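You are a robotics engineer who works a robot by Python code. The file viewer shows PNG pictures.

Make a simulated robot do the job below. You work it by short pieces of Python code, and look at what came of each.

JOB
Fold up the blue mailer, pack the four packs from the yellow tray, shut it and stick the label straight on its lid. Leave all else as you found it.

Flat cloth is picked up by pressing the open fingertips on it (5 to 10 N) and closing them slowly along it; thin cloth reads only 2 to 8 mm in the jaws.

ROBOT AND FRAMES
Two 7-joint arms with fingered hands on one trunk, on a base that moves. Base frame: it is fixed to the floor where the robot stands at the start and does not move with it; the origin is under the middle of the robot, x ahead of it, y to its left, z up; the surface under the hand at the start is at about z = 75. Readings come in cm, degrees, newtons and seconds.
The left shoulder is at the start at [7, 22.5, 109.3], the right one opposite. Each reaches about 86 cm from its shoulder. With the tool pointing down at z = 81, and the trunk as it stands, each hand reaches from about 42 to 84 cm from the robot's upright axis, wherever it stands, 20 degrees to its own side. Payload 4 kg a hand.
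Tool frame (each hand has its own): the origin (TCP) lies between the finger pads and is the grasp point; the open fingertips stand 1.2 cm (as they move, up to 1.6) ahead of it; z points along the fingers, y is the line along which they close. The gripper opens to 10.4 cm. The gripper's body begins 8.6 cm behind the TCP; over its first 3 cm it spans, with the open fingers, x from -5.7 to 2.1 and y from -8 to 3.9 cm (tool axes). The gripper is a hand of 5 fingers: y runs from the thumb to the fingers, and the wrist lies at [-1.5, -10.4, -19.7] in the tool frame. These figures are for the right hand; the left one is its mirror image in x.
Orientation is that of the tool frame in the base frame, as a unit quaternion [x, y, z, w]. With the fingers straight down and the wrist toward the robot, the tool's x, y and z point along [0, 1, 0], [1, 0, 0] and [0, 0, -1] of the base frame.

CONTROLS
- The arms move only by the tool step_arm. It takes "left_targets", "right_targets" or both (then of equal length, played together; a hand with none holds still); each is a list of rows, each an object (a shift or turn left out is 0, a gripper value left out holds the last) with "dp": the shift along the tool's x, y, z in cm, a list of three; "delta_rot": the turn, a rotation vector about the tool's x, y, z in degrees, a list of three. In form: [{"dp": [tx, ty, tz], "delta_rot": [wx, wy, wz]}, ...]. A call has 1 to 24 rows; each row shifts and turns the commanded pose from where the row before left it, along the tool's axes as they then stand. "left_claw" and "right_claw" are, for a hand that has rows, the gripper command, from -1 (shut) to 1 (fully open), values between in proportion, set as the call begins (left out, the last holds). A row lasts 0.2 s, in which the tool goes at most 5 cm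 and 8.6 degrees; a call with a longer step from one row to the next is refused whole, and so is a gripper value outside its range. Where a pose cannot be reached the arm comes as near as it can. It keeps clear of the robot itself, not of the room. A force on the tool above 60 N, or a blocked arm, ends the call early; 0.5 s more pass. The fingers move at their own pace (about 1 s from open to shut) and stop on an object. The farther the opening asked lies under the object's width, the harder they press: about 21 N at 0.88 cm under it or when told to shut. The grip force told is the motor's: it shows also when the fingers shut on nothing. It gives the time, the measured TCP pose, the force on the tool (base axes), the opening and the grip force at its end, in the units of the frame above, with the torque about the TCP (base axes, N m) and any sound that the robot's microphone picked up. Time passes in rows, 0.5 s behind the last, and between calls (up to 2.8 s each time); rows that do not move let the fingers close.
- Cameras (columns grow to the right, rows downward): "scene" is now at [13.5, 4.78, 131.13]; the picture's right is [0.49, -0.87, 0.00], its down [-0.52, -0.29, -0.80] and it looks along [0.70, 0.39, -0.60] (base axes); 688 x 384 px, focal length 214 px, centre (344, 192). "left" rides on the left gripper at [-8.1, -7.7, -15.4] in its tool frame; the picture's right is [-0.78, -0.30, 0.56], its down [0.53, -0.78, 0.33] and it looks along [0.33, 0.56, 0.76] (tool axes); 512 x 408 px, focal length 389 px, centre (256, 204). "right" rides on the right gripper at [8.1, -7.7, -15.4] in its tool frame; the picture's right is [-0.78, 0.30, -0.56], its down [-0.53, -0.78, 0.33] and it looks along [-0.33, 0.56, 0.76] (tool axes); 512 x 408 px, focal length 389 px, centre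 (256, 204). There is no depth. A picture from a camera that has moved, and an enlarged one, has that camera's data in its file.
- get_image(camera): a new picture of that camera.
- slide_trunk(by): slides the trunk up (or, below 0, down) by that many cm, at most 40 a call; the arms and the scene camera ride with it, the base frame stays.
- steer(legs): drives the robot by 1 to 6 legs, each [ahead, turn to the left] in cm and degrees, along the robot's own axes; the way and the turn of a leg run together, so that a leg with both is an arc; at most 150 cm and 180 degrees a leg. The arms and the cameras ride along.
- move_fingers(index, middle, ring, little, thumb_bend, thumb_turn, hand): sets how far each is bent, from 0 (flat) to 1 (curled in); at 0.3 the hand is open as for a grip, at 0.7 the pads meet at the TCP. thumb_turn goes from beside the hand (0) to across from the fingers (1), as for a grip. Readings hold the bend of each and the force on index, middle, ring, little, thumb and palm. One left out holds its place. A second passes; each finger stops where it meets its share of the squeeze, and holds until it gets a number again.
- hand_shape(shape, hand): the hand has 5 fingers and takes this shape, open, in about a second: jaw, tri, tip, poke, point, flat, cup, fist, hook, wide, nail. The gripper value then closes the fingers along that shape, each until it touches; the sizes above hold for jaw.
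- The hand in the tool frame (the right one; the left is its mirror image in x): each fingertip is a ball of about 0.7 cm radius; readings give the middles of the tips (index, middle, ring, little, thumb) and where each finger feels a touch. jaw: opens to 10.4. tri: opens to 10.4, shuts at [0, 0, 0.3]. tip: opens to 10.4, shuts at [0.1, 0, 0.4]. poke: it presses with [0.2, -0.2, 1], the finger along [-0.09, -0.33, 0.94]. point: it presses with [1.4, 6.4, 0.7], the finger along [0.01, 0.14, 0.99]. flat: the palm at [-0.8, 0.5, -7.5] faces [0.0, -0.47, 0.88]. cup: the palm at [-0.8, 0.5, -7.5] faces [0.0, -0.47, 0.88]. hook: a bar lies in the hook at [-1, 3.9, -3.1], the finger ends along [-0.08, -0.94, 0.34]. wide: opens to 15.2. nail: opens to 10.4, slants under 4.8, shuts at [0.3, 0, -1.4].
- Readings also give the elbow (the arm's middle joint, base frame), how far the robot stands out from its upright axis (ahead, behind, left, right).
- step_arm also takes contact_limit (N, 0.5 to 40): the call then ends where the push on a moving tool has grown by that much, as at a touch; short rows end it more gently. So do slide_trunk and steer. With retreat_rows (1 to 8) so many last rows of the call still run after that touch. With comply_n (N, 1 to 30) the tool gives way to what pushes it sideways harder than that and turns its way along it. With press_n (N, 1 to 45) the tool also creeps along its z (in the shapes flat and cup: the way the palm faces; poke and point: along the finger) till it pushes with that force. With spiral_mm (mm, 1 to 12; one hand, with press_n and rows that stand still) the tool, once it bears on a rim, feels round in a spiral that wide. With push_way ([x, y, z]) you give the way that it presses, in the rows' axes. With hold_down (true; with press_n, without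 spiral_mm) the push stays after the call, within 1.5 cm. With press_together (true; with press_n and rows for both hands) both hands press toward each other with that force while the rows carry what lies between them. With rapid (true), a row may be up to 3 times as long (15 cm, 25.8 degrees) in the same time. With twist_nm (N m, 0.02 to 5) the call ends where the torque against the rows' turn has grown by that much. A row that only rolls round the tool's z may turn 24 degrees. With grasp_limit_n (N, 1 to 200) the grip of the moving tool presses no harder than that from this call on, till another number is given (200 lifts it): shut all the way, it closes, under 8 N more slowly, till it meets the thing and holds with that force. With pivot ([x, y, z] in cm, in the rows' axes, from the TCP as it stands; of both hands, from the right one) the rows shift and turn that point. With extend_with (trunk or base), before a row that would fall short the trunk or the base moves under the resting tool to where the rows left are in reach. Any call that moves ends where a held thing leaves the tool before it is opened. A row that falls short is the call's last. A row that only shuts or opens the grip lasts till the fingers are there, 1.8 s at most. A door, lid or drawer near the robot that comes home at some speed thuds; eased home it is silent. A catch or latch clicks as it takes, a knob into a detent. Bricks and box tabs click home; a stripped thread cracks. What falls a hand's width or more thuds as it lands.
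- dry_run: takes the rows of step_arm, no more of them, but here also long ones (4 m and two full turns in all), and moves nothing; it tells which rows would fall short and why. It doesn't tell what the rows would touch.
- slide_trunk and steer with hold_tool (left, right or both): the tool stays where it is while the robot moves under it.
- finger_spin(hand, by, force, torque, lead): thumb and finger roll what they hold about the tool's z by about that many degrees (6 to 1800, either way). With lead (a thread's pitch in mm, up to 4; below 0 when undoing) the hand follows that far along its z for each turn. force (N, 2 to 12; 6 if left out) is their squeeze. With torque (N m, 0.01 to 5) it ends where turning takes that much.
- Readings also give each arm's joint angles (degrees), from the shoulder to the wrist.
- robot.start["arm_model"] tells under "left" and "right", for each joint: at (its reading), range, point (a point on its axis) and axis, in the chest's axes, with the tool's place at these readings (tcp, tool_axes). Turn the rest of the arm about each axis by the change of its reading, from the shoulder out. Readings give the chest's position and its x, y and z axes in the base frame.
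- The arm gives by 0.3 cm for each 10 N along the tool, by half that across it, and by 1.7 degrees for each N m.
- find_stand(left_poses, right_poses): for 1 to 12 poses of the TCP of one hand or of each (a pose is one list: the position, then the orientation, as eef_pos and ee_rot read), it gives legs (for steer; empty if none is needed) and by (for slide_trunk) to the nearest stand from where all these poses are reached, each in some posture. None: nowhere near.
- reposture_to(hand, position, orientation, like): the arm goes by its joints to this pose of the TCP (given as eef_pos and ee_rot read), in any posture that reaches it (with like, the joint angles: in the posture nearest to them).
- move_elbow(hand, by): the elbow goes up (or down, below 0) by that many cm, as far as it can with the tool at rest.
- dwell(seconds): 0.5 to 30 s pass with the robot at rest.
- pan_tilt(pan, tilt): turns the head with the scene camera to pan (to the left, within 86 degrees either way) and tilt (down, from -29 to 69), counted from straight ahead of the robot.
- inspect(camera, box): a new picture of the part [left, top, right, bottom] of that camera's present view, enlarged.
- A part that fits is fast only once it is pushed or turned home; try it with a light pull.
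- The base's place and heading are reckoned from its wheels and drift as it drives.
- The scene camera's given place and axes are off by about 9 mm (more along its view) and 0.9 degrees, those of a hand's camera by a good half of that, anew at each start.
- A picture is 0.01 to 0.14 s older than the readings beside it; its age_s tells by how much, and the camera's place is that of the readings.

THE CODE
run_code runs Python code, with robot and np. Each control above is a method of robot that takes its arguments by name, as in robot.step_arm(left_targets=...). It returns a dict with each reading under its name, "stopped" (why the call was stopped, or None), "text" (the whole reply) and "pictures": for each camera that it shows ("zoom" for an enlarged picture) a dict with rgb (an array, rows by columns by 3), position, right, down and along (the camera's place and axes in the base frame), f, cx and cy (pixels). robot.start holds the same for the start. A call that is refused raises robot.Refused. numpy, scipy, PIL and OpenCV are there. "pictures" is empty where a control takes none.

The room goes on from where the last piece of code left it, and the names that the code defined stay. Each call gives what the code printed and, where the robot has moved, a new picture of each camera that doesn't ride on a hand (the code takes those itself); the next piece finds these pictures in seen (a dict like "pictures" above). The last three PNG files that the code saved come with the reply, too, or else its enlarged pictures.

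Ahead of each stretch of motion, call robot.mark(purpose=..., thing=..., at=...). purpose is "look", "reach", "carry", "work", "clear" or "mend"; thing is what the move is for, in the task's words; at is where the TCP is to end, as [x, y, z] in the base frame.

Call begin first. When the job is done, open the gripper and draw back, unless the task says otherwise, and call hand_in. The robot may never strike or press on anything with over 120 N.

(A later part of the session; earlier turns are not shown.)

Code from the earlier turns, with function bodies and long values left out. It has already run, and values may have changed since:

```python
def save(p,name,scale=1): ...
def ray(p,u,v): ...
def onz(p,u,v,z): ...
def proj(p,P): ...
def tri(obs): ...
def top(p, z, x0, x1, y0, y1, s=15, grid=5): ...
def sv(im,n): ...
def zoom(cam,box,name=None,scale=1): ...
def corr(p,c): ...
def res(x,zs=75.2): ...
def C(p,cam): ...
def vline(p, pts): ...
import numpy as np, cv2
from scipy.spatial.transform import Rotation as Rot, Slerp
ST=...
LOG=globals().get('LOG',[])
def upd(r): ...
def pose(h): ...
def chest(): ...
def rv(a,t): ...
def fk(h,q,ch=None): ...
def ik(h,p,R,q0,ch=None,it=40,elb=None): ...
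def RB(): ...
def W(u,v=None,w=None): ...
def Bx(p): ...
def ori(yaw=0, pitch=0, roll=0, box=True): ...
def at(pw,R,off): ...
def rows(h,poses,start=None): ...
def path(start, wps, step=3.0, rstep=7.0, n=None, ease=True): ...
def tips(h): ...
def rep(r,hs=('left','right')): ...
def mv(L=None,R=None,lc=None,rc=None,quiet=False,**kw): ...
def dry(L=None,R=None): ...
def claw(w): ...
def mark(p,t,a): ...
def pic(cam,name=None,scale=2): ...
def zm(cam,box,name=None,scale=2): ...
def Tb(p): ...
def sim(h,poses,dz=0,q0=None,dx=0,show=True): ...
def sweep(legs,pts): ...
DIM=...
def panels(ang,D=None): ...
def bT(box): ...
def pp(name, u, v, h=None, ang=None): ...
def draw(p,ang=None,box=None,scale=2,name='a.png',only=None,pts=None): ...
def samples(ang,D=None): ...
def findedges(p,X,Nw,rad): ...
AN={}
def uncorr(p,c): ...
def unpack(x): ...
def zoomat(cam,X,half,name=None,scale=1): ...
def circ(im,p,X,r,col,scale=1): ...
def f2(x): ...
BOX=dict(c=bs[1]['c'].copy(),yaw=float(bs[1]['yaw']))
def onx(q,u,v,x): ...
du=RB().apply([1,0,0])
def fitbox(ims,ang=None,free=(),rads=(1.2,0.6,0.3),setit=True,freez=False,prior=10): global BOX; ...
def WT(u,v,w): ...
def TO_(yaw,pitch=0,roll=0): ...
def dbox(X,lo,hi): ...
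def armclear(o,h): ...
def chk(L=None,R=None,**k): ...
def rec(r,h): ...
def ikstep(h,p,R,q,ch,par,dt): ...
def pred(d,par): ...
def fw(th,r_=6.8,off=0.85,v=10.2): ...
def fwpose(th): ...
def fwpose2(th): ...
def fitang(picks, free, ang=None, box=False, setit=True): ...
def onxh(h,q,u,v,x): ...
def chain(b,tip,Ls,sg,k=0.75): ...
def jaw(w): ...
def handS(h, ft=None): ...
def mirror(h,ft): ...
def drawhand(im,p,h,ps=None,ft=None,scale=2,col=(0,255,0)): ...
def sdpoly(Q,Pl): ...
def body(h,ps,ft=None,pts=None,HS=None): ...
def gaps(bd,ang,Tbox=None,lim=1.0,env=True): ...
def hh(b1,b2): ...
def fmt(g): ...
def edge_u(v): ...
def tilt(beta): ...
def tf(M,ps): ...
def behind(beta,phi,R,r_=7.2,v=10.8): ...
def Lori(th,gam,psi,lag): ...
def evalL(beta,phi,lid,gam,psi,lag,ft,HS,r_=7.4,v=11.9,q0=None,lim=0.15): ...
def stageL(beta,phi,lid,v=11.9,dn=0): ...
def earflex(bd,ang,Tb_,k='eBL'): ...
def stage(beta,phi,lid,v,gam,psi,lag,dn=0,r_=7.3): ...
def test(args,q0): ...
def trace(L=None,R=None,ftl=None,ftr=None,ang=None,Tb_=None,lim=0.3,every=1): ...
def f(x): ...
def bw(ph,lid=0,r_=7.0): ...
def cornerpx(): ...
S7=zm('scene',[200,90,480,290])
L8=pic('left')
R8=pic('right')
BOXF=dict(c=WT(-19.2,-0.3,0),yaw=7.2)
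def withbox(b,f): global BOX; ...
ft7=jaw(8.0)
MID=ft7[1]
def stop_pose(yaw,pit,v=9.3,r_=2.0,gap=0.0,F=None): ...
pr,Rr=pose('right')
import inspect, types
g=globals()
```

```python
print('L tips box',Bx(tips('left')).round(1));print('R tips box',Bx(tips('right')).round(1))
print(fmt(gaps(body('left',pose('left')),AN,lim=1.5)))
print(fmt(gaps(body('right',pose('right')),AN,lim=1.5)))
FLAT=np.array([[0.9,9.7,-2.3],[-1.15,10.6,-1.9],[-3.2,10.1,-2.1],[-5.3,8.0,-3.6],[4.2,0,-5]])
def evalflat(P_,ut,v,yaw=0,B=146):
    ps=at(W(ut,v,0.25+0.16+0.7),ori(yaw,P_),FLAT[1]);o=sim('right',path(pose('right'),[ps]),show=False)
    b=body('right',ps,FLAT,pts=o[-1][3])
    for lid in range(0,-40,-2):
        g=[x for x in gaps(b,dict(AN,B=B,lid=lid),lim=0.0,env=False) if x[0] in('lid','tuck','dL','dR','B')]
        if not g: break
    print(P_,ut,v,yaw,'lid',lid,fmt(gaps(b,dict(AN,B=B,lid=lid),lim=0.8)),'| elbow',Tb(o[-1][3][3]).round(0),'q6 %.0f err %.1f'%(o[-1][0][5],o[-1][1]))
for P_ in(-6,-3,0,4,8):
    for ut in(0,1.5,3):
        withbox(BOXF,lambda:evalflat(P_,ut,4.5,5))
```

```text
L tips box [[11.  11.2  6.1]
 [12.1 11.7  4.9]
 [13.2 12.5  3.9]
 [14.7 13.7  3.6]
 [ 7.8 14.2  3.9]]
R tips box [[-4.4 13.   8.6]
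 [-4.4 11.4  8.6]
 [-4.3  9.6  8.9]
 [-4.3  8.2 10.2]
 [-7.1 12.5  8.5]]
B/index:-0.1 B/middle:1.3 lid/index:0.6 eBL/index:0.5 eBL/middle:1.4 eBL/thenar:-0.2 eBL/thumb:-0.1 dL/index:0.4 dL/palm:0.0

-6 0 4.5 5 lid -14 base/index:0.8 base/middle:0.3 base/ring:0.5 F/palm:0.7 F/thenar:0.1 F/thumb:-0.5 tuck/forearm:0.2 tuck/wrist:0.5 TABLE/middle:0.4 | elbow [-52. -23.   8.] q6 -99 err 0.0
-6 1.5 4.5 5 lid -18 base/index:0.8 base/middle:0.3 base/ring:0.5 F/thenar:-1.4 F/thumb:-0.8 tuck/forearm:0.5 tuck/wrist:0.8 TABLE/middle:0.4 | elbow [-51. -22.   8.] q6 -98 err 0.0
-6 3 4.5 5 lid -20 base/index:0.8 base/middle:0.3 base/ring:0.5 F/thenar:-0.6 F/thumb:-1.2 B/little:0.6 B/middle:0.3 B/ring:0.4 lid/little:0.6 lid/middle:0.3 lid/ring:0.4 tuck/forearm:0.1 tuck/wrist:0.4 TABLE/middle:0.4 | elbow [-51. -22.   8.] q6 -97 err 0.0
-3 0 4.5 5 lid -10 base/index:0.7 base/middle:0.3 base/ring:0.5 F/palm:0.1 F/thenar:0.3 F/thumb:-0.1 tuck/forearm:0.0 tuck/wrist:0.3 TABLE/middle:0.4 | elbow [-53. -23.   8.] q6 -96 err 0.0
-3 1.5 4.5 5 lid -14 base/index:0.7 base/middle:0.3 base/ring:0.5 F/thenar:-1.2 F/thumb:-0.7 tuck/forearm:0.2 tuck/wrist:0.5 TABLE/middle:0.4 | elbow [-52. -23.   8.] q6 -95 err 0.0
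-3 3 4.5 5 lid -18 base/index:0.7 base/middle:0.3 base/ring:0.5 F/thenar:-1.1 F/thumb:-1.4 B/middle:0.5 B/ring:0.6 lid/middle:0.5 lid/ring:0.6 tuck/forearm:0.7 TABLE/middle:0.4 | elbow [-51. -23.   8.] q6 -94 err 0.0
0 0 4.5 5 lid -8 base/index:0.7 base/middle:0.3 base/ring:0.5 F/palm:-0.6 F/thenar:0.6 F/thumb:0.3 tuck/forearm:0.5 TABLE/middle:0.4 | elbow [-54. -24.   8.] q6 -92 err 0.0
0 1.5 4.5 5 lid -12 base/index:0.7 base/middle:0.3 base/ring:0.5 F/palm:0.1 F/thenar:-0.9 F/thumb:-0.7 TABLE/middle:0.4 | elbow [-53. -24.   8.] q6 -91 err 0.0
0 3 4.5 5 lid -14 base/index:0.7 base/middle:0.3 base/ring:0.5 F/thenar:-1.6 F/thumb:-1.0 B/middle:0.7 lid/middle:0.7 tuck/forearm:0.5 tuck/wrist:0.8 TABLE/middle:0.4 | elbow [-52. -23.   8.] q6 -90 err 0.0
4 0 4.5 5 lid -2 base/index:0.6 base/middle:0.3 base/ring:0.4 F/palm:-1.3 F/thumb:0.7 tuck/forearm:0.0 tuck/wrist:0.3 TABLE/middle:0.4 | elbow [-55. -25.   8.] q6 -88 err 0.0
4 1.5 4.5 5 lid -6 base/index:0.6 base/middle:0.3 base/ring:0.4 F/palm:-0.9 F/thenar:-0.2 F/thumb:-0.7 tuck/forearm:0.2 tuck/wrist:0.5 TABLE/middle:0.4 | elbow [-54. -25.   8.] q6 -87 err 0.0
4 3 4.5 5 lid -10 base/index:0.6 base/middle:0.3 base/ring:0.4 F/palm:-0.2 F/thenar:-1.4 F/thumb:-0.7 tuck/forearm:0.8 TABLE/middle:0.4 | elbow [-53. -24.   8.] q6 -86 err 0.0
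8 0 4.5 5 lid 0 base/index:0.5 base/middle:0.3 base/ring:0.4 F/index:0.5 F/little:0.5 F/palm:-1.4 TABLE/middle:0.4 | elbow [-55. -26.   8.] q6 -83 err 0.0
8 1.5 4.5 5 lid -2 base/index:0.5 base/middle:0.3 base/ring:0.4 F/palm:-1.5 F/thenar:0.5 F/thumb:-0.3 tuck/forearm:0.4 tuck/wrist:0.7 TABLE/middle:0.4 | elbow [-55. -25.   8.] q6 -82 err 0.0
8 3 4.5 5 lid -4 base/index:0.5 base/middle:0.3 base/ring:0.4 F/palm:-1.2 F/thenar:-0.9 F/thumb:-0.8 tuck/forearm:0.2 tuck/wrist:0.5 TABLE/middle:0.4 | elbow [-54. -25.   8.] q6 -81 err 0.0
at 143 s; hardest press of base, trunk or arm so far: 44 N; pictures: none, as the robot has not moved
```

```python
for r in LOG:
    if 'right_elbow' not in r: continue
    R=Rot.from_quat(r['right_ee_rot']);p=np.array(r['right_eef_pos']);wr=p+R.apply([-1.5,-10.4,-19.7])
    print('%6.1f'%r['clock'],'xy',np.array(r.get('robot x, y, heading',[0,0,0]))[:2].round(0),'cz',r.get('chest position',[0,0,0])[2],'Rtcp',Tb(p).round(0),'wr',Tb(wr).round(0),'elb',Tb(r['right_elbow']).round(0),'q',np.array(r['right_joint angles']).round(0).astype(int),'| Lq',np.array(r['left_joint angles']).round(0).astype(int))
```

```text
0.9 xy [ 0. -0.] cz 109.28 Rtcp [ -8. -18.  15.] wr [-19. -19.  34.] elb [-36. -25.  10.] q [  37   -1  -16  114   -2 -114   15] | Lq [  19   25   -4  139   25 -115   23]
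   3.3 xy [ 0. -0.] cz 109.35 Rtcp [ -6. -15.  13.] wr [-16. -19.  32.] elb [-35. -29.  10.] q [  38    5  -22  108   17 -104   12] | Lq [  14   27  -10  142   18 -107   29]
   5.1 xy [ 0. -0.] cz 109.35 Rtcp [ -6. -15.  13.] wr [-16. -18.  32.] elb [-35. -29.  10.] q [  38    5  -22  108   17 -104   12] | Lq [  14   27  -10  142   18 -107   29]
  11.3 xy [ 2. 12.] cz 109.38 Rtcp [-3.  2. 13.] wr [-12.  -3.  32.] elb [-30. -14.  10.] q [  38    5  -22  108   17 -104   12] | Lq [  14   27  -10  142   18 -107   29]
  14.9 xy [ 2. 12.] cz 109.26 Rtcp [-0. -3.  2.] wr [ -1. -13.  22.] elb [-29. -22.  13.] q [ 44  18 -25  76  63 -90 -54] | Lq [ 16   7 -50 121 -12 -95  41]
  16.0 xy [ 2. 12.] cz 109.37 Rtcp [ 0. -3.  1.] wr [ -1. -14.  21.] elb [-30. -22.  13.] q [ 43  18 -24  75  63 -88 -55] | Lq [ 16   7 -50 121 -12 -95  41]
  17.3 xy [ 2. 12.] cz 109.36 Rtcp [-0. -3.  2.] wr [ -1. -14.  21.] elb [-30. -22.  13.] q [ 43  18 -24  75  63 -88 -55] | Lq [ 15   7 -50 121 -13 -94  41]
  19.0 xy [ 2. 12.] cz 109.36 Rtcp [-0. -3.  2.] wr [ -1. -14.  21.] elb [-30. -22.  13.] q [ 43  18 -24  75  63 -88 -55] | Lq [ 17   7 -48 118 -11 -92  40]
  20.6 xy [ 2. 12.] cz 109.36 Rtcp [ 0. -3.  2.] wr [ -1. -13.  21.] elb [-29. -22.  12.] q [ 43  18 -25  75  63 -88 -55] | Lq [ 17   6 -48 116 -10 -92  40]
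  23.6 xy [ 2. 12.] cz 109.27 Rtcp [ 0. -3.  1.] wr [ -1. -14.  21.] elb [-29. -22.  12.] q [ 43  18 -25  75  63 -88 -55] | Lq [  3  29 -59 138 -26 -64  45]
  26.1 xy [ 2. 12.] cz 109.3 Rtcp [-7. -3.  2.] wr [ -8. -14.  21.] elb [-35. -25.  10.] q [ 32  23 -23  95  64 -91 -48] | Lq [  3  29 -59 138 -26 -64  45]
  27.1 xy [ 2. 12.] cz 110.98 Rtcp [-8. -3.  3.] wr [ -8. -13.  23.] elb [-35. -25.  11.] q [ 32  23 -23  95  64 -91 -48] | Lq [  3  28 -60 138 -26 -64  45]
  27.9 xy [ 2. 12.] cz 111.08 Rtcp [-8. -3.  3.] wr [ -8. -14.  23.] elb [-35. -20.   9.] q [  29   14  -13   95   55 -100  -53] | Lq [  3  29 -60 138 -26 -64  45]
  32.4 xy [ 2. 12.] cz 111.16 Rtcp [ 12. -15.   2.] wr [  3. -16.  23.] elb [-27. -19.  16.] q [ 48  11 -14  61  13 -75  11] | Lq [ 47  10 -36  70  13 -84  44]
  33.9 xy [ 2. 12.] cz 110.97 Rtcp [ 12. -16.   2.] wr [  3. -17.  22.] elb [-27. -19.  15.] q [ 46  12 -14  63  13 -75  10] | Lq [ 46  10 -37  70  12 -84  44]
  38.7 xy [ 2. 12.] cz 110.97 Rtcp [-10. -16.   2.] wr [-19. -17.  22.] elb [-44. -24.   6.] q [ 12  21  -7 118  15 -94  19] | Lq [  18   21  -39  122    4 -105   56]
  39.9 xy [ 2. 12.] cz 111.1 Rtcp [-10. -16.   2.] wr [-19. -17.  23.] elb [-44. -18.   5.] q [ 11  10   1 118   7 -97   7] | Lq [  18   21  -39  122    4 -105   56]
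  44.6 xy [ 2. 12.] cz 111.07 Rtcp [-7. -4.  4.] wr [ -7. -15.  24.] elb [-34. -22.  10.] q [ 32  18 -14  93  60 -99 -52] | Lq [  4  28 -64 137 -31 -67  50]
  46.2 xy [-11.  11.] cz 111.09 Rtcp [-19.  -4.   4.] wr [-19. -15.  24.] elb [-47. -21.  10.] q [ 32  18 -14  93  60 -99 -52] | Lq [  4  28 -64 137 -31 -67  50]
  47.5 xy [-11.  11.] cz 111.15 Rtcp [-19.  -4.   2.] wr [-19. -15.  21.] elb [-47. -22.  10.] q [ 29  18 -15  92  59 -96 -55] | Lq [  4  28 -64 137 -31 -67  50]
  48.8 xy [-11.  11.] cz 111.09 Rtcp [-19.  -4.   1.] wr [-20. -15.  21.] elb [-48. -21.   9.] q [ 28  17 -15  92  59 -94 -56] | Lq [  4  28 -64 137 -31 -67  50]
  52.5 xy [-11.  11.] cz 111.07 Rtcp [-19.  -4.   1.] wr [-20. -15.  21.] elb [-48. -21.   9.] q [ 29  18 -15  92  58 -95 -55] | Lq [ 14  19 -58 132 -18 -79  44]
  59.9 xy [-11.  11.] cz 111.07 Rtcp [-19.  -4.   1.] wr [-20. -15.  21.] elb [-47. -21.   9.] q [ 29  17 -15  92  59 -94 -55] | Lq [ 14  19 -58 131 -18 -79  44]
  63.1 xy [-11.  11.] cz 111.13 Rtcp [-19.  -4.   1.] wr [-20. -15.  21.] elb [-47. -21.   9.] q [ 29  17 -15  91  59 -94 -56] | Lq [ 14  19 -58 131 -18 -79  44]
  66.7 xy [-11.  11.] cz 111.1 Rtcp [-19.  -4.   1.] wr [-20. -15.  21.] elb [-48. -21.   9.] q [ 29  17 -15  92  59 -94 -56] | Lq [ 22  10 -50 119 -12 -89  44]
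  72.3 xy [-11.  11.] cz 111.13 Rtcp [-19.  -4.   1.] wr [-20. -15.  21.] elb [-48. -21.   9.] q [ 29  17 -15  92  59 -94 -56] | Lq [ 18  12 -54 126 -16 -93  46]
  77.7 xy [-11.  11.] cz 111.13 Rtcp [-19.  -4.   1.] wr [-20. -15.  21.] elb [-48. -21.   9.] q [ 29  18 -15  92  59 -94 -56] | Lq [ 14  13 -57 128 -20 -93  48]
  81.8 xy [-11.  11.] cz 111.04 Rtcp [-18.  -3.   1.] wr [-18. -14.  21.] elb [-47. -21.  10.] q [ 32  17 -16  87  59 -94 -57] | Lq [ 14  13 -57 128 -20 -93  48]
  83.3 xy [-11.  11.] cz 111.03 Rtcp [-18.  -3.   1.] wr [-18. -14.  21.] elb [-46. -21.  10.] q [ 31  17 -16  87  59 -94 -57] | Lq [ 14  13 -57 128 -20 -93  48]
  87.4 xy [-11.  11.] cz 111.19 Rtcp [-17.  -3.   1.] wr [-18. -14.  21.] elb [-46. -21.  10.] q [ 32  17 -16  86  58 -93 -57] | Lq [ 25   9 -48 111  -6 -86  42]
  91.8 xy [-11.  11.] cz 111.12 Rtcp [-17.  -3.   1.] wr [-18. -14.  21.] elb [-46. -21.  10.] q [ 32  17 -16  86  59 -93 -58] | Lq [ 17  12 -54 127 -18 -91  45]
  95.3 xy [-11.  11.] cz 111.19 Rtcp [-17.  -3.   1.] wr [-18. -14.  21.] elb [-46. -21.  10.] q [ 32  17 -16  86  59 -93 -58] | Lq [ 18  14 -50 135 -13 -98  42]
 110.8 xy [-11.  11.] cz 111.07 Rtcp [-24.   7.   2.] wr [-34.   6.  21.] elb [-49. -17.   7.] q [ 26  12 -48 115   0 -99  48] | Lq [  48   13  -23   85   29 -102  102]
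 111.7 xy [-11.  11.] cz 111.07 Rtcp [-24.   7.   2.] wr [-34.   6.  21.] elb [-49. -17.   7.] q [ 26  12 -48 115   0 -99  48] | Lq [  48   13  -23   85   29 -102  102]
 115.0 xy [-11.  11.] cz 111.18 Rtcp [-25.   7.   2.] wr [-42.   6.  16.] elb [-55. -21.   6.] q [ 16  19 -59 121 -29 -82  60] | Lq [  48   13  -23   85   29 -102  102]
 118.6 xy [-11.  11.] cz 111.19 Rtcp [-25.   7.   2.] wr [-43.   6.  16.] elb [-55. -21.   6.] q [ 16  19 -59 121 -29 -82  60] | Lq [ 45  12 -24  68  64 -77  84]
 123.0 xy [-11.  11.] cz 111.06 Rtcp [-24.   7.   2.] wr [-33.   6.  22.] elb [-48. -18.   8.] q [  28   12  -48  113    5 -100   50] | Lq [ 27  18 -25  85  69 -46  43]
 125.3 xy [-11.  11.] cz 111.06 Rtcp [-24.   7.   2.] wr [-33.   6.  22.] elb [-48. -18.   8.] q [  28   12  -48  113    5 -100   50] | Lq [ 24  20 -22  83  94 -54 -19]
 130.3 xy [-11.  11.] cz 111.06 Rtcp [-24.   7.   2.] wr [-33.   6.  22.] elb [-48. -17.   8.] q [  28   12  -48  112    5 -100   50] | Lq [ 24  20 -22  83  94 -54 -18]
 140.3 xy [-11.  11.] cz 111.06 Rtcp [-24.   7.   2.] wr [-33.   6.  22.] elb [-48. -17.   8.] q [  28   12  -48  112    5 -100   50] | Lq [ 24  20 -22  83  94 -54 -18]
 142.8 xy [-11.  11.] cz 111.14 Rtcp [-31.  10.   9.] wr [-42.   8.  28.] elb [-47. -16.   8.] q [  30   10  -56  130   -1 -113   50] | Lq [ 24  20 -22  82  94 -54 -20]
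at 143 s; hardest press of base, trunk or arm so far: 44 N; pictures: none, as the robot has not moved
```

```python
def swivel(h,ps,q0,tv):
    q=np.array(q0,float)
    for k in range(12):
        t,Rt,pts,axs=fk(h,q);e=Tb(pts[3]);tgt=WT(e[0],tv,e[2]);q,er,ee,pts=ik(h,ps[0],ps[1],q,elb=pts[3]+(tgt-pts[3])*5,it=16)
    return q,pts
for w_ in(10.4,6,3):
  ft=jaw(w_)
  for yaw in(0,15,30):
    for P_ in(0,10,20):
        ps=withbox(BOXF,lambda:at(W(-9.4,8.5,1.2),ori(yaw,P_),ft[1]))
        mid=(ps[0]+[0,0,8],ps[1])
        o=sim('right',path(pose('right'),[mid,ps]),show=False);q,_,_,pts=o[-1]
        Fa=[F for F in range(60,120,2) if not withbox(BOXF,lambda:[g for g in gaps(body('right',ps,ft),dict(AN,F=F),lim=-0.02,env=False)])]
        print(w_,yaw,P_,'wrist',Tb(pts[5]).round(0),'elbow',Tb(pts[3]).round(0),'q',q.round(0),'free F from',Fa[:1])
```

```text
10.4 0 0 wrist [-45.   7.  21.] elbow [-61. -13.   3.] q [   4.    4.  -48.  130.  -21. -102.   38.] free F from [94]
10.4 0 10 wrist [-48.   7.  18.] elbow [-57. -20.   5.] q [ 13.  17. -65. 130. -23. -98.  59.] free F from [86]
10.4 0 20 wrist [-51.   7.  15.] elbow [-57. -22.   6.] q [ 14.  22. -74. 128. -35. -92.  68.] free F from [80]
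10.4 15 0 wrist [-44.   3.  21.] elbow [-53. -24.   8.] q [ 21.  24. -59. 133.   4. -96.  48.] free F from [98]
10.4 15 10 wrist [-48.   2.  18.] elbow [-56. -26.   8.] q [ 15.  28. -63. 135. -10. -85.  52.] free F from [92]
10.4 15 20 wrist [-50.   1.  15.] elbow [-58. -28.   8.] q [ 13.  33. -70. 133. -25. -75.  61.] free F from [86]
10.4 30 0 wrist [-43.  -1.  21.] elbow [-54. -27.   9.] q [ 20.  30. -53. 134.  17. -86.  33.] free F from [112]
10.4 30 10 wrist [-45.  -3.  18.] elbow [-57. -30.  10.] q [ 13.  36. -55. 136.   6. -71.  37.] free F from [106]
10.4 30 20 wrist [-48.  -4.  15.] elbow [-60. -32.  11.] q [  9.  41. -59. 134.  -9. -56.  46.] free F from [102]
6 0 0 wrist [-43.   7.  22.] elbow [-54. -17.   5.] q [  17.   12.  -55.  127.   -9. -105.   51.] free F from [104]
6 0 10 wrist [-46.   7.  19.] elbow [-55. -20.   6.] q [ 17.  17. -64. 128. -19. -98.  58.] free F from [96]
6 0 20 wrist [-49.   7.  16.] elbow [-56. -22.   6.] q [ 16.  21. -71. 127. -32. -91.  65.] free F from [90]
6 15 0 wrist [-42.   4.  22.] elbow [-52. -23.   8.] q [ 23.  22. -57. 130.   6. -96.  47.] free F from [108]
6 15 10 wrist [-45.   3.  19.] elbow [-55. -25.   8.] q [ 18.  26. -61. 132.  -7. -85.  50.] free F from [102]
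6 15 20 wrist [-48.   2.  16.] elbow [-56. -27.   8.] q [ 15.  31. -67. 132. -21. -76.  58.] free F from [96]
6 30 0 wrist [-41.   0.  22.] elbow [-52. -26.   9.] q [ 22.  27. -52. 130.  18. -86.  32.] free F from [114]
6 30 10 wrist [-44.  -2.  19.] elbow [-56. -28.   9.] q [ 16.  33. -54. 133.   8. -73.  35.] free F from [108]
6 30 20 wrist [-46.  -3.  16.] elbow [-58. -31.  10.] q [ 12.  38. -58. 133.  -5. -58.  43.] free F from [102]
3 0 0 wrist [-41.   7.  22.] elbow [-51. -18.   7.] q [  22.   14.  -57.  125.   -5. -104.   55.] free F from [110]
3 0 10 wrist [-45.   7.  19.] elbow [-54. -20.   6.] q [ 19.  17. -62. 127. -17. -97.  58.] free F from [102]
3 0 20 wrist [-48.   7.  16.] elbow [-55. -22.   6.] q [ 17.  20. -69. 127. -29. -91.  64.] free F from [96]
3 15 0 wrist [-41.   4.  22.] elbow [-51. -22.   8.] q [ 24.  21. -56. 127.   7. -95.  46.] free F from [116]
3 15 10 wrist [-44.   3.  19.] elbow [-54. -24.   8.] q [ 19.  25. -60. 130.  -5. -85.  49.] free F from [108]
3 15 20 wrist [-47.   2.  16.] elbow [-56. -27.   8.] q [ 16.  29. -65. 131. -19. -76.  56.] free F from [100]
3 30 0 wrist [-39.   1.  22.] elbow [-51. -25.   9.] q [ 24.  25. -52. 128.  18. -86.  31.] free F from []
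3 30 10 wrist [-42.  -1.  19.] elbow [-55. -27.   9.] q [ 18.  31. -54. 131.   9. -73.  34.] free F from [114]
3 30 20 wrist [-45.  -2.  16.] elbow [-57. -30.  10.] q [ 14.  36. -57. 132.  -3. -59.  41.] free F from [108]
at 143 s; hardest press of base, trunk or arm so far: 44 N; pictures: none, as the robot has not moved
```

```python
BOX0=dict(BOX)
def boxat(s): return dict(c=BOX0['c']+(BOXF['c']-BOX0['c'])*s,yaw=BOX0['yaw']+(BOXF['yaw']-BOX0['yaw'])*s)
n=11;ss=np.r_[0.02,0.07,0.16,0.28,0.42,0.57,0.71,0.83,0.93,0.98,1.0]
pl=pose('left')
Lp=[tf(bT(boxat(s))@np.linalg.inv(bT(BOX0)),pl) for s in ss]
J10=jaw(10.4)
pr=pose('right')
w1=(pr[0]+RB().apply([-3.5,-0.5,1.8]),pr[1])
w2=withbox(BOXF,lambda:at(W(-14.0,8.8,10.0),ori(-4,11),J10[1]))
Rp=path(pr,[w1,w2],n=n)
print(Tb(Lp[-1][0]),Tb(w2[0]))
for i in range(n):
    wd=min(10.4,1.4+(i+1)*2.0)
    g=gaps(body('right',Rp[i],jaw(wd)),AN,bT(boxat(ss[i])),1.5);print(i,fmt(g),'| L',fmt([x for x in gaps(body('left',Lp[i]),AN,bT(boxat(ss[i])),1.5) if x[0].isupper() and len(x[0])>2]))
chk(Lp,Rp)
w3=withbox(BOXF,lambda:at(W(-9.4,8.8,1.4),ori(-4,15),J10[1]))
dry(Lp,Rp);dry(None,Rp+path(w2,[w3]));chk(None,Rp+path(w2,[w3]));
```

```text
[-9.83 12.98  5.01] [-39.27   9.45   9.24]
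0  | L 
1 F/thumb:0.7 eFL/thumb:0.9 | L 
2  | L 
3  | L 
4  | L 
5  | L 
6  | L 
7  | L 
8  | L 
9  | L 
10  | L 
left dz 0 maxerr 0.0 0.0 q [ 40.  13. -23.  56. 100. -66. -34.] elbowT [-42.  40.  13.] wristT [-11.  34.  11.] elbow v range 40.0 43.0
    left clear {'wall': 61.8, 'table': 5.8, 'stand': 4.7, 'card': 5.6}
right dz 0 maxerr 1.8 4.8 q [  -5.   -5.  -59.  141.  -48. -104.   30.] elbowT [-67.  -7.   4.] wristT [-53.   9.  27.] elbow v range -16.0 -7.0
    right clear {'wall': 12.8, 'table': 18.1, 'stand': 42.5, 'card': 48.0}
dry: every row is in reach
dry: every row is in reach
right dz 0 maxerr 1.8 4.8 q [ -8.   5. -53. 127. -43. -83.  45.] elbowT [-68. -13.   3.] wristT [-50.   9.  17.] elbow v range -16.0 -7.0
    right clear {'wall': 12.8, 'table': 18.1, 'stand': 41.0, 'card': 48.0}
at 143 s; hardest press of base, trunk or arm so far: 44 N; pictures: scene
```

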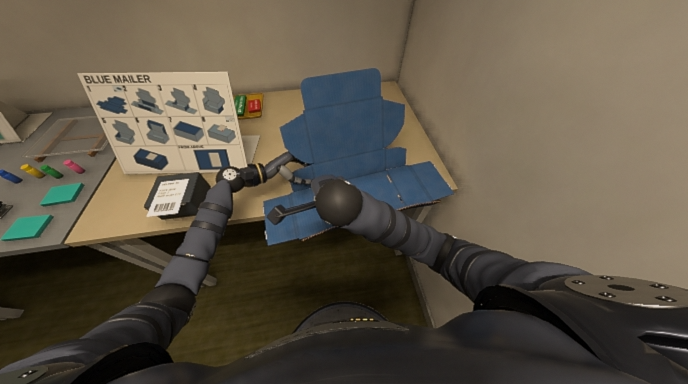

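```python
ftr=np.array(ST['right_fingertips'])
w1=(pr[0]+RB().apply([-1.5,-0.4,1.2]),pr[1])
w2=withbox(BOXF,lambda:at(W(-13.2,9.0,9.4),ori(-3,6),ftr[1]))
Rp=path(pr,[w1,w2],n=n)
ok=True
for i in range(n):
    g=gaps(body('right',Rp[i]),AN,bT(boxat(ss[i])),0.6)
    if g: print(i,fmt(g))
chk(None,Rp)
mark('mend','blue mailer blank: push it back onto the table',Lp[-1][0])
r=mv(Lp,Rp)
print('elbow',Tb(ST['right_elbow']))
BOX=dict(BOXF)
s=zm('scene',[220,85,460,265]);l=pic('left');r_=pic('right')
draw(s,name='a.png');draw(l,name='b.png');draw(r_,name='c.png');
```

```text
right dz 0 maxerr 1.0 2.6 q [   9.   -5.  -50.  135.  -31. -112.   31.] elbowT [-58.  -8.   4.] wristT [-46.   8.  28.] elbow v range -16.0 -8.0
    right clear {'wall': 12.8, 'table': 18.1, 'stand': 42.4, 'card': 47.9}
clock: 145.4 | left_touch: [-, -, -, -, [0.54, -2.08, 0.28]] | left joints allow a turn about the tool's z of: [30.0, -150.0] | right joints allow a turn about the tool's z of: [0.0, -280.0] | hardest press of base, trunk or arm so far: 44 N | stops so far: 1  
  left box [15.25 12.18  5.16] F [-0.1  0.3  0.5] M [-0.01, 0.04, -0.01] w 3.47 ff [0.2, 0.1, 0.1, 0.1, 0.4, 0.3] elb [15.03, 42.74, 87.22] q [39.1, 13.4, -22.7, 56.7, 99.7, -65.6, -33.8]
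  right box [-9.08 12.09  9.62] F [ 0.5  0.3 -0.4] M [0.02, 0.01, -0.01] w 1.41 ff [0.1, 0.1, 0.0, 0.0, 0.0, 0.0] elb [28.1, -16.83, 98.43] q [66.4, 17.9, -90.8, 135.2, 26.0, -115.0, 102.5]
elbow [-35.14 -20.75  23.54]
at 145 s; hardest press of base, trunk or arm so far: 44 N; pictures: scene, a.png, b.png, c.png
```

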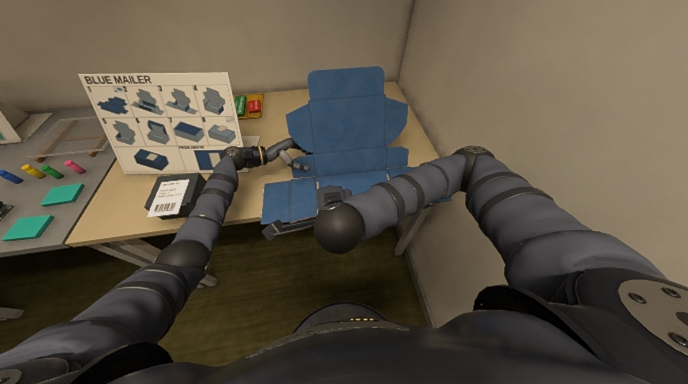

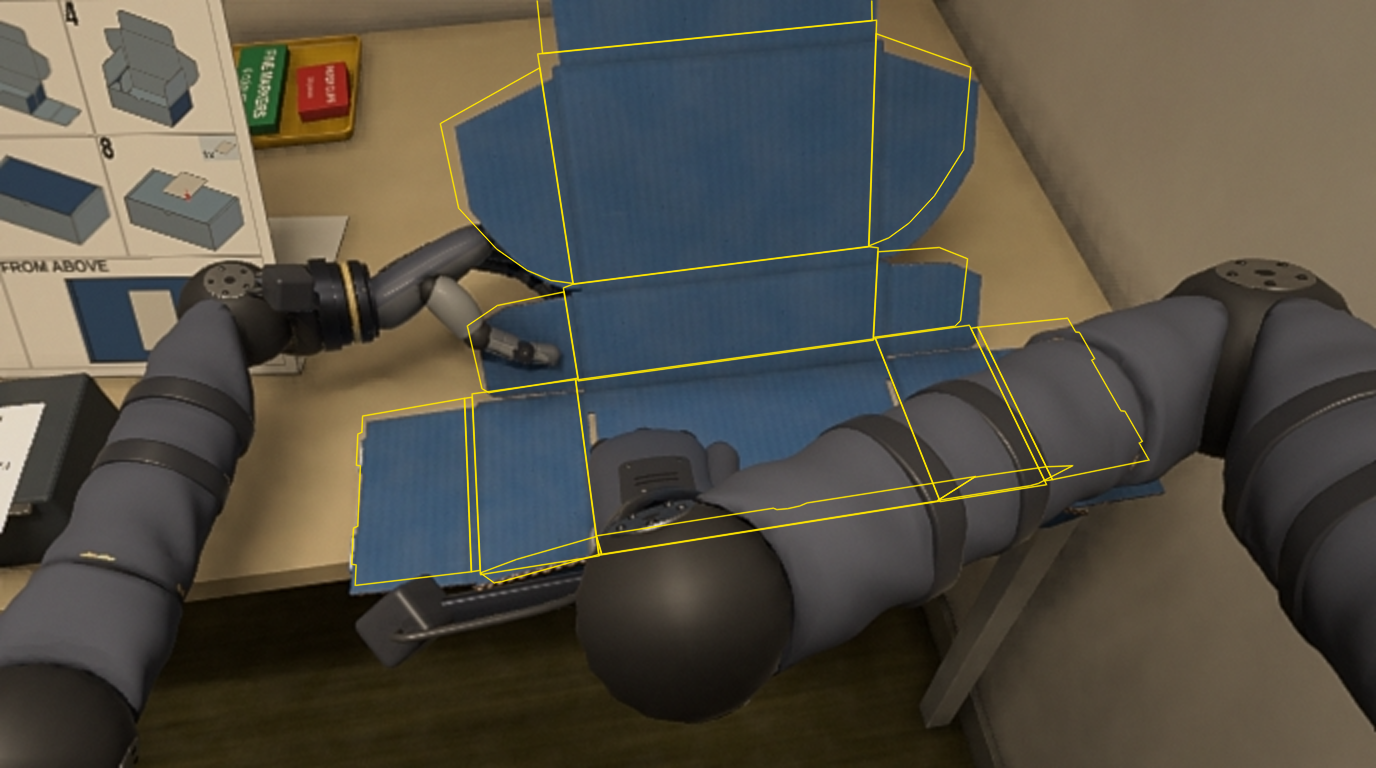

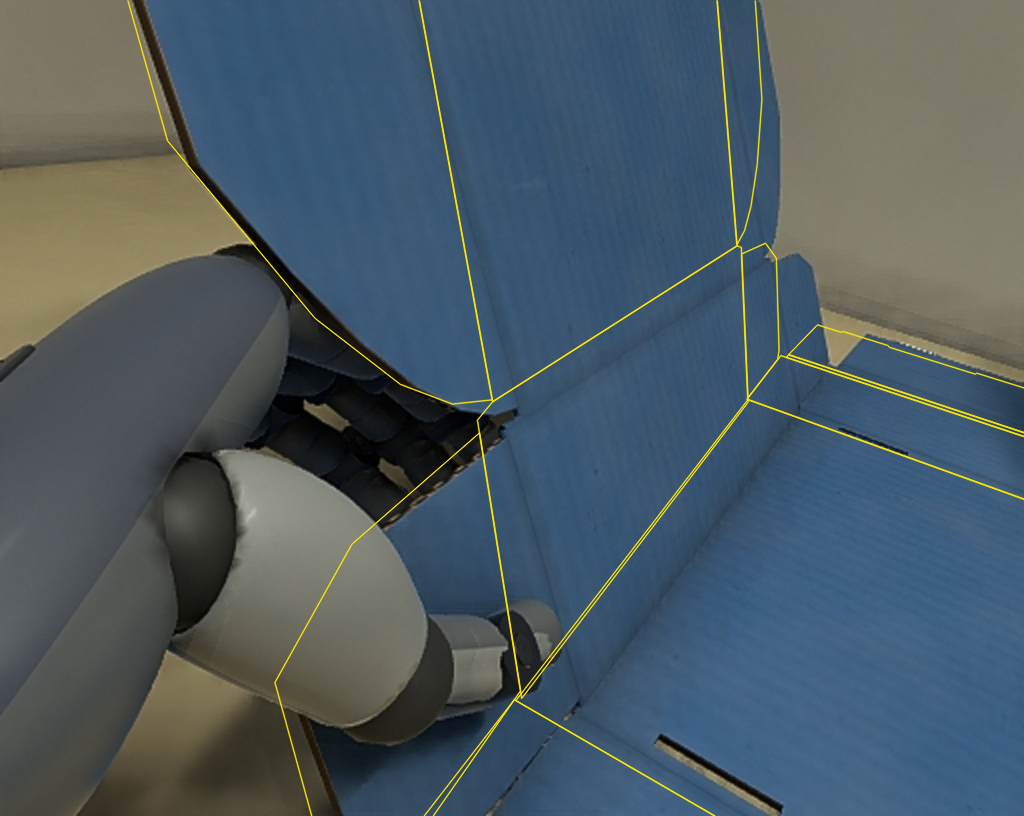

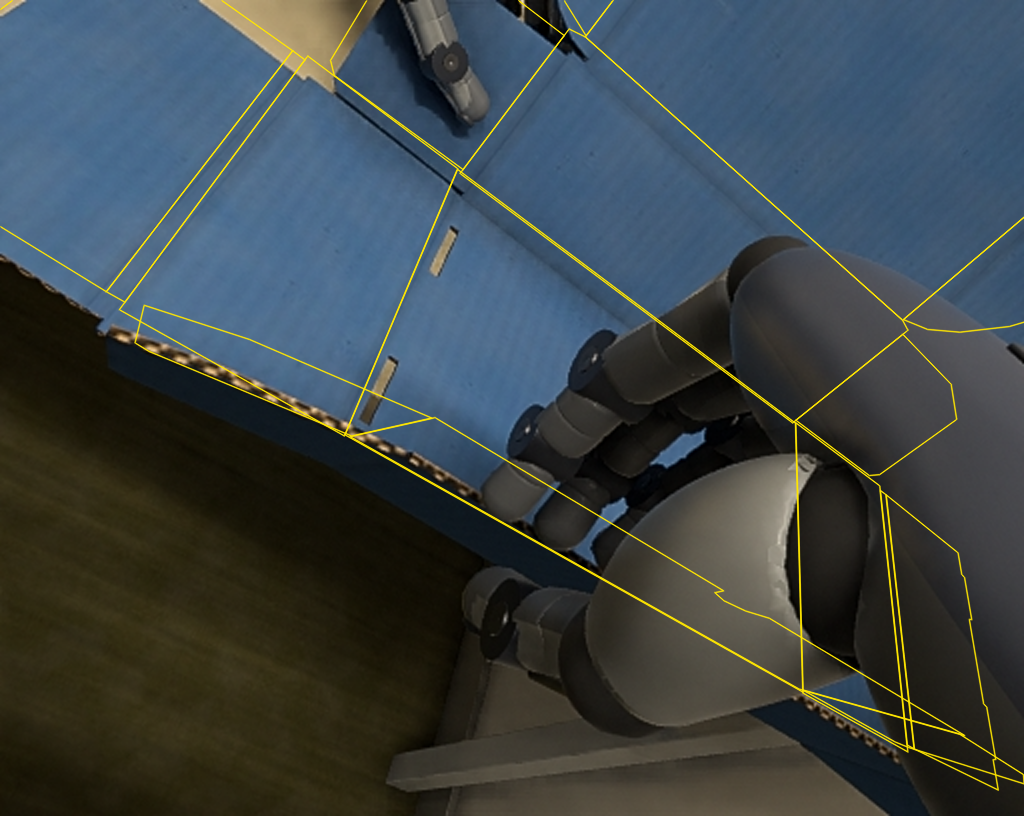

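```python
picks=[(s,456,128,'dL',29,18.71),(s,979,82,'dR',29,-18.71),(s,365,423,'inL',7.53,29.32),(s,354,594,'inL',-7.53,29.32),
(r_,444,252,'base',4.31,11.955),(r_,379,389,'base',-4.31,11.955),(l,874,441,'base',4.31,-11.955),(l,661,741,'base',6.0,11.955),(l,515,412,'lid',16.55,11.57),(r_,587,57,'lid',16.55,11.57),
(s,1163,482,'eFR',-14.44,-19.91)]
fitang(picks,['B','lid','F'],box=True)
print(BOX,Tb(BOX['c']),AN)
draw(s,name='a.png');draw(l,name='b.png');draw(r_,name='c.png');
```

```text
{'B': np.float64(58.2), 'lid': np.float64(5.7), 'F': np.float64(65.7)} shift [-1.82 -1.13 -1.04] res cm [ 0.48  0.04  0.17 -0.29  0.9   0.49  0.9   0.62  0.47  0.55  0.62  0.78 -0.47 -0.03  0.25 -0.11 -0.1   0.08  0.27  0.51 -4.66  1.12]
{'c': array([40.15,  3.95, 74.89]), 'yaw': np.float64(6.162180071429573)} [-21.12  -1.25   0.  ] {'F': np.float64(65.72720547141599), 'B': np.float64(58.21509824029644), 'lid': np.float64(5.68465260456886), 'eFL': np.float64(-6.700014706151816), 'eBL': np.float64(2.745267553407475), 'dL': np.float64(-0.7371828486843043)}
at 145 s; hardest press of base, trunk or arm so far: 44 N; pictures: a.png, b.png, c.png
```

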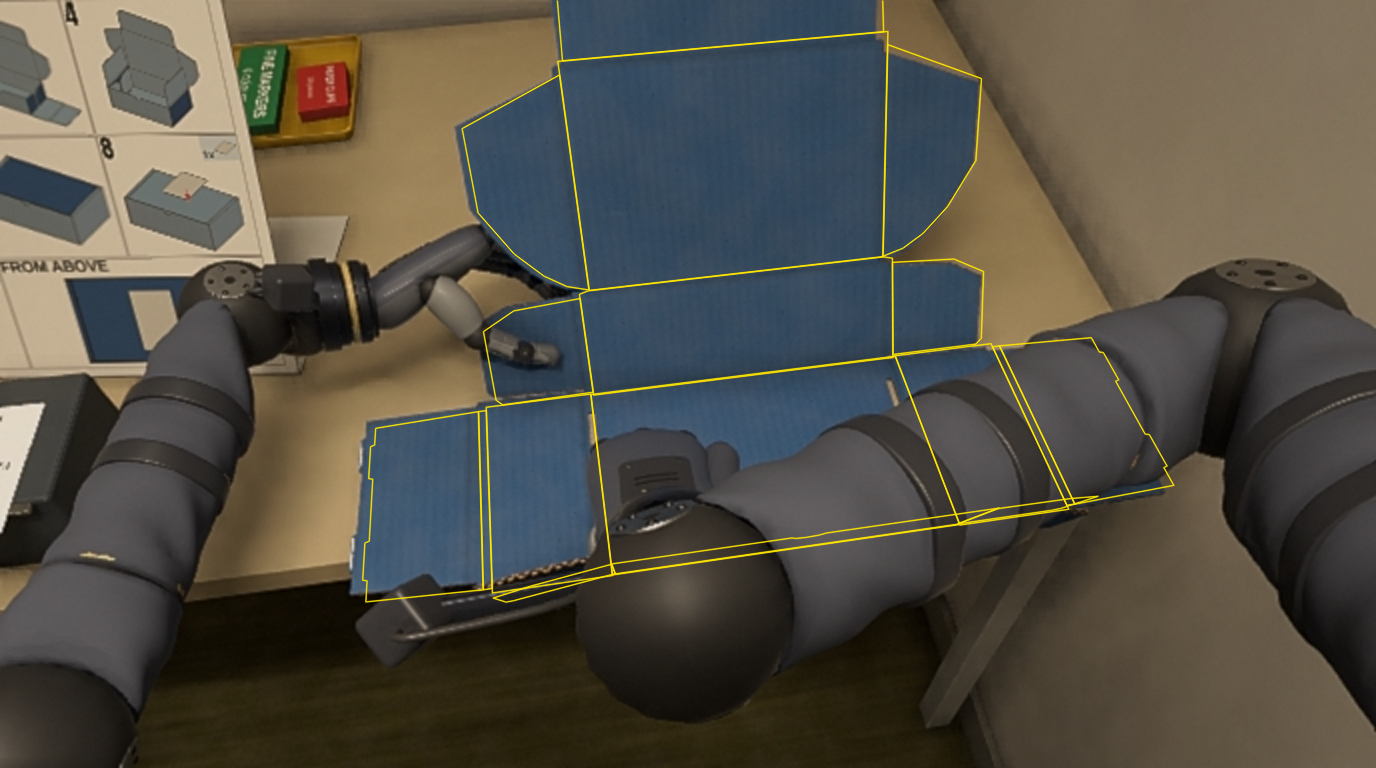

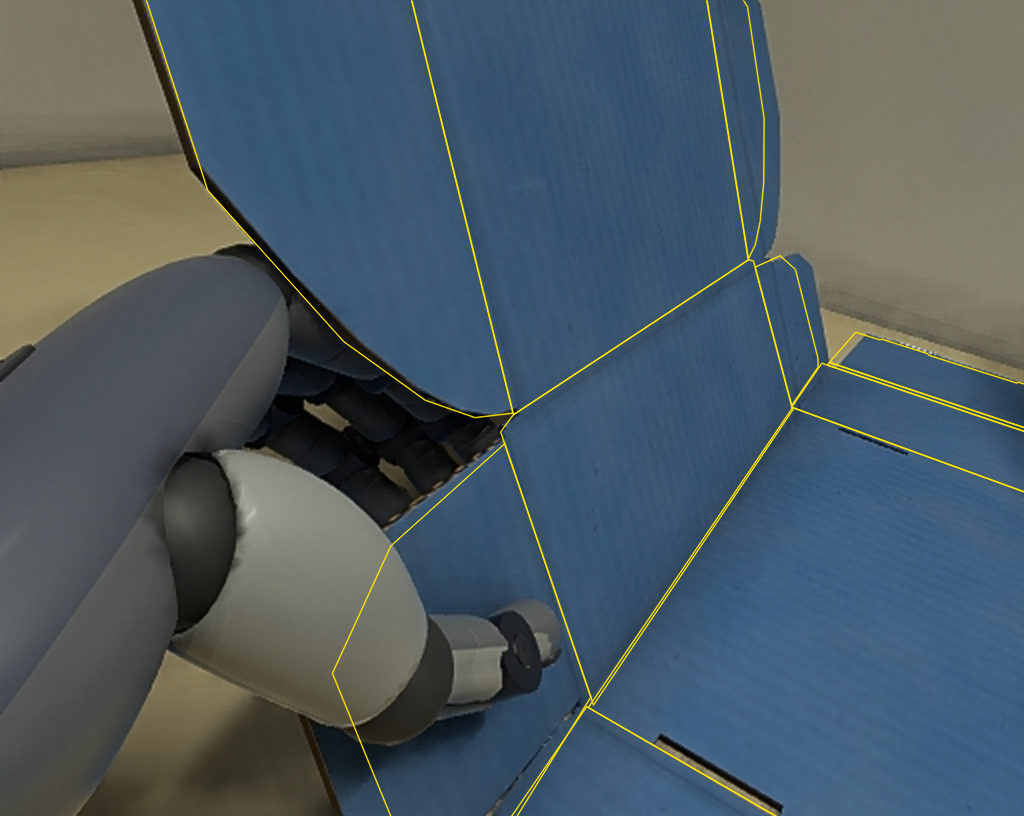

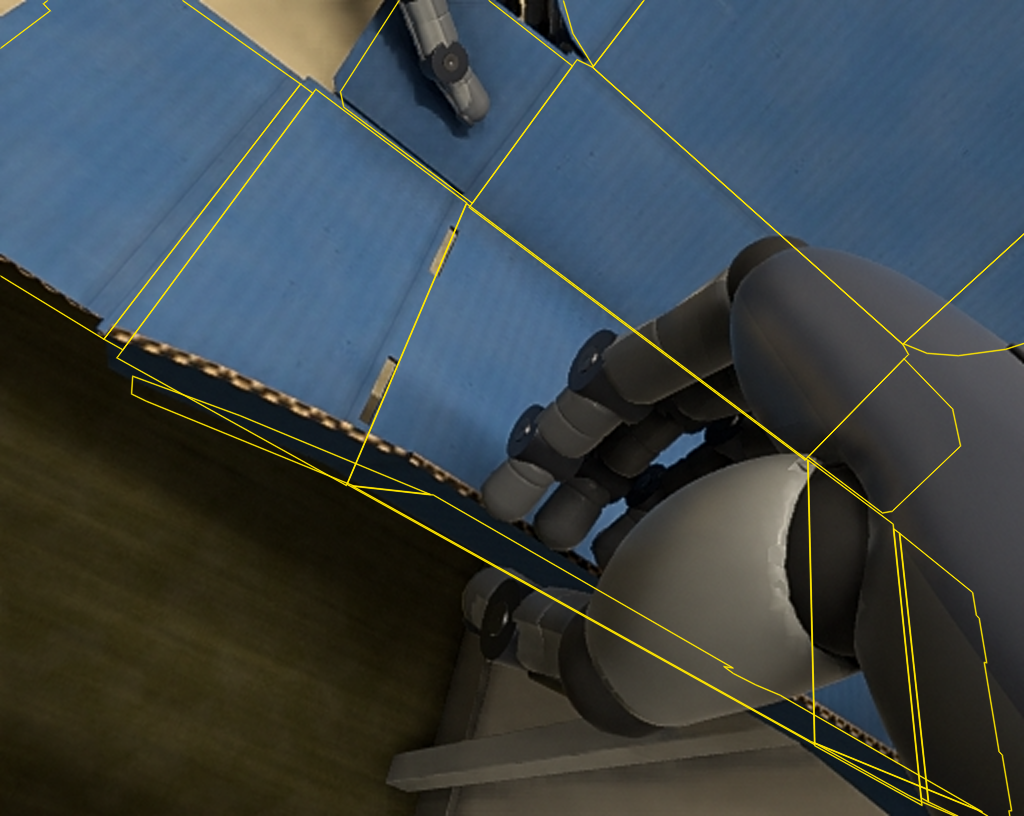

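```python
picks=picks[:-1]+[(s,1165,491,'inR',-7.53,-29.32),(r_,112,335,'eFL',-14.44,19.91),(s,1087,512,'eFR',-14.44,-19.91)]
fitang(picks,['B','lid','F'],box=True)
print(BOX,Tb(BOX['c']),AN)
draw(s,name='a.png');draw(l,name='b.png');draw(r_,name='c.png');
print(Bx(tips('left')).round(1),Bx(tips('right')).round(1))
```

```text
{'B': np.float64(63.1), 'lid': np.float64(-1.2), 'F': np.float64(65.2)} shift [-0.06  0.75 -1.31] res cm [ 0.07 -0.21  0.08 -0.    0.32 -0.   -0.06  0.1   0.02 -0.03 -0.01  0.11 -0.29  0.34 -0.29  0.17 -0.01  0.06  0.07  0.06  0.05  0.32 -0.33  0.25 -0.01 -0.43]
{'c': array([40.09,  4.69, 74.89]), 'yaw': np.float64(4.8519556391620275)} [-21.11  -0.5    0.  ] {'F': np.float64(65.16374634326519), 'B': np.float64(63.089360500993934), 'lid': np.float64(-1.2040711843920997), 'eFL': np.float64(-6.700014706151816), 'eBL': np.float64(2.745267553407475), 'dL': np.float64(-0.7371828486843043)}
[[12.3 11.8  6.2]
 [13.4 12.3  5. ]
 [14.4 13.2  4.1]
 [15.9 14.4  3.7]
 [ 8.9 14.7  4.1]] [[-11.8  10.1   9.4]
 [-11.7   8.5   9.4]
 [-11.7   6.7   9.7]
 [-11.7   5.3  11. ]
 [-14.5   9.6   9.2]]
at 145 s; hardest press of base, trunk or arm so far: 44 N; pictures: a.png, b.png, c.png
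```

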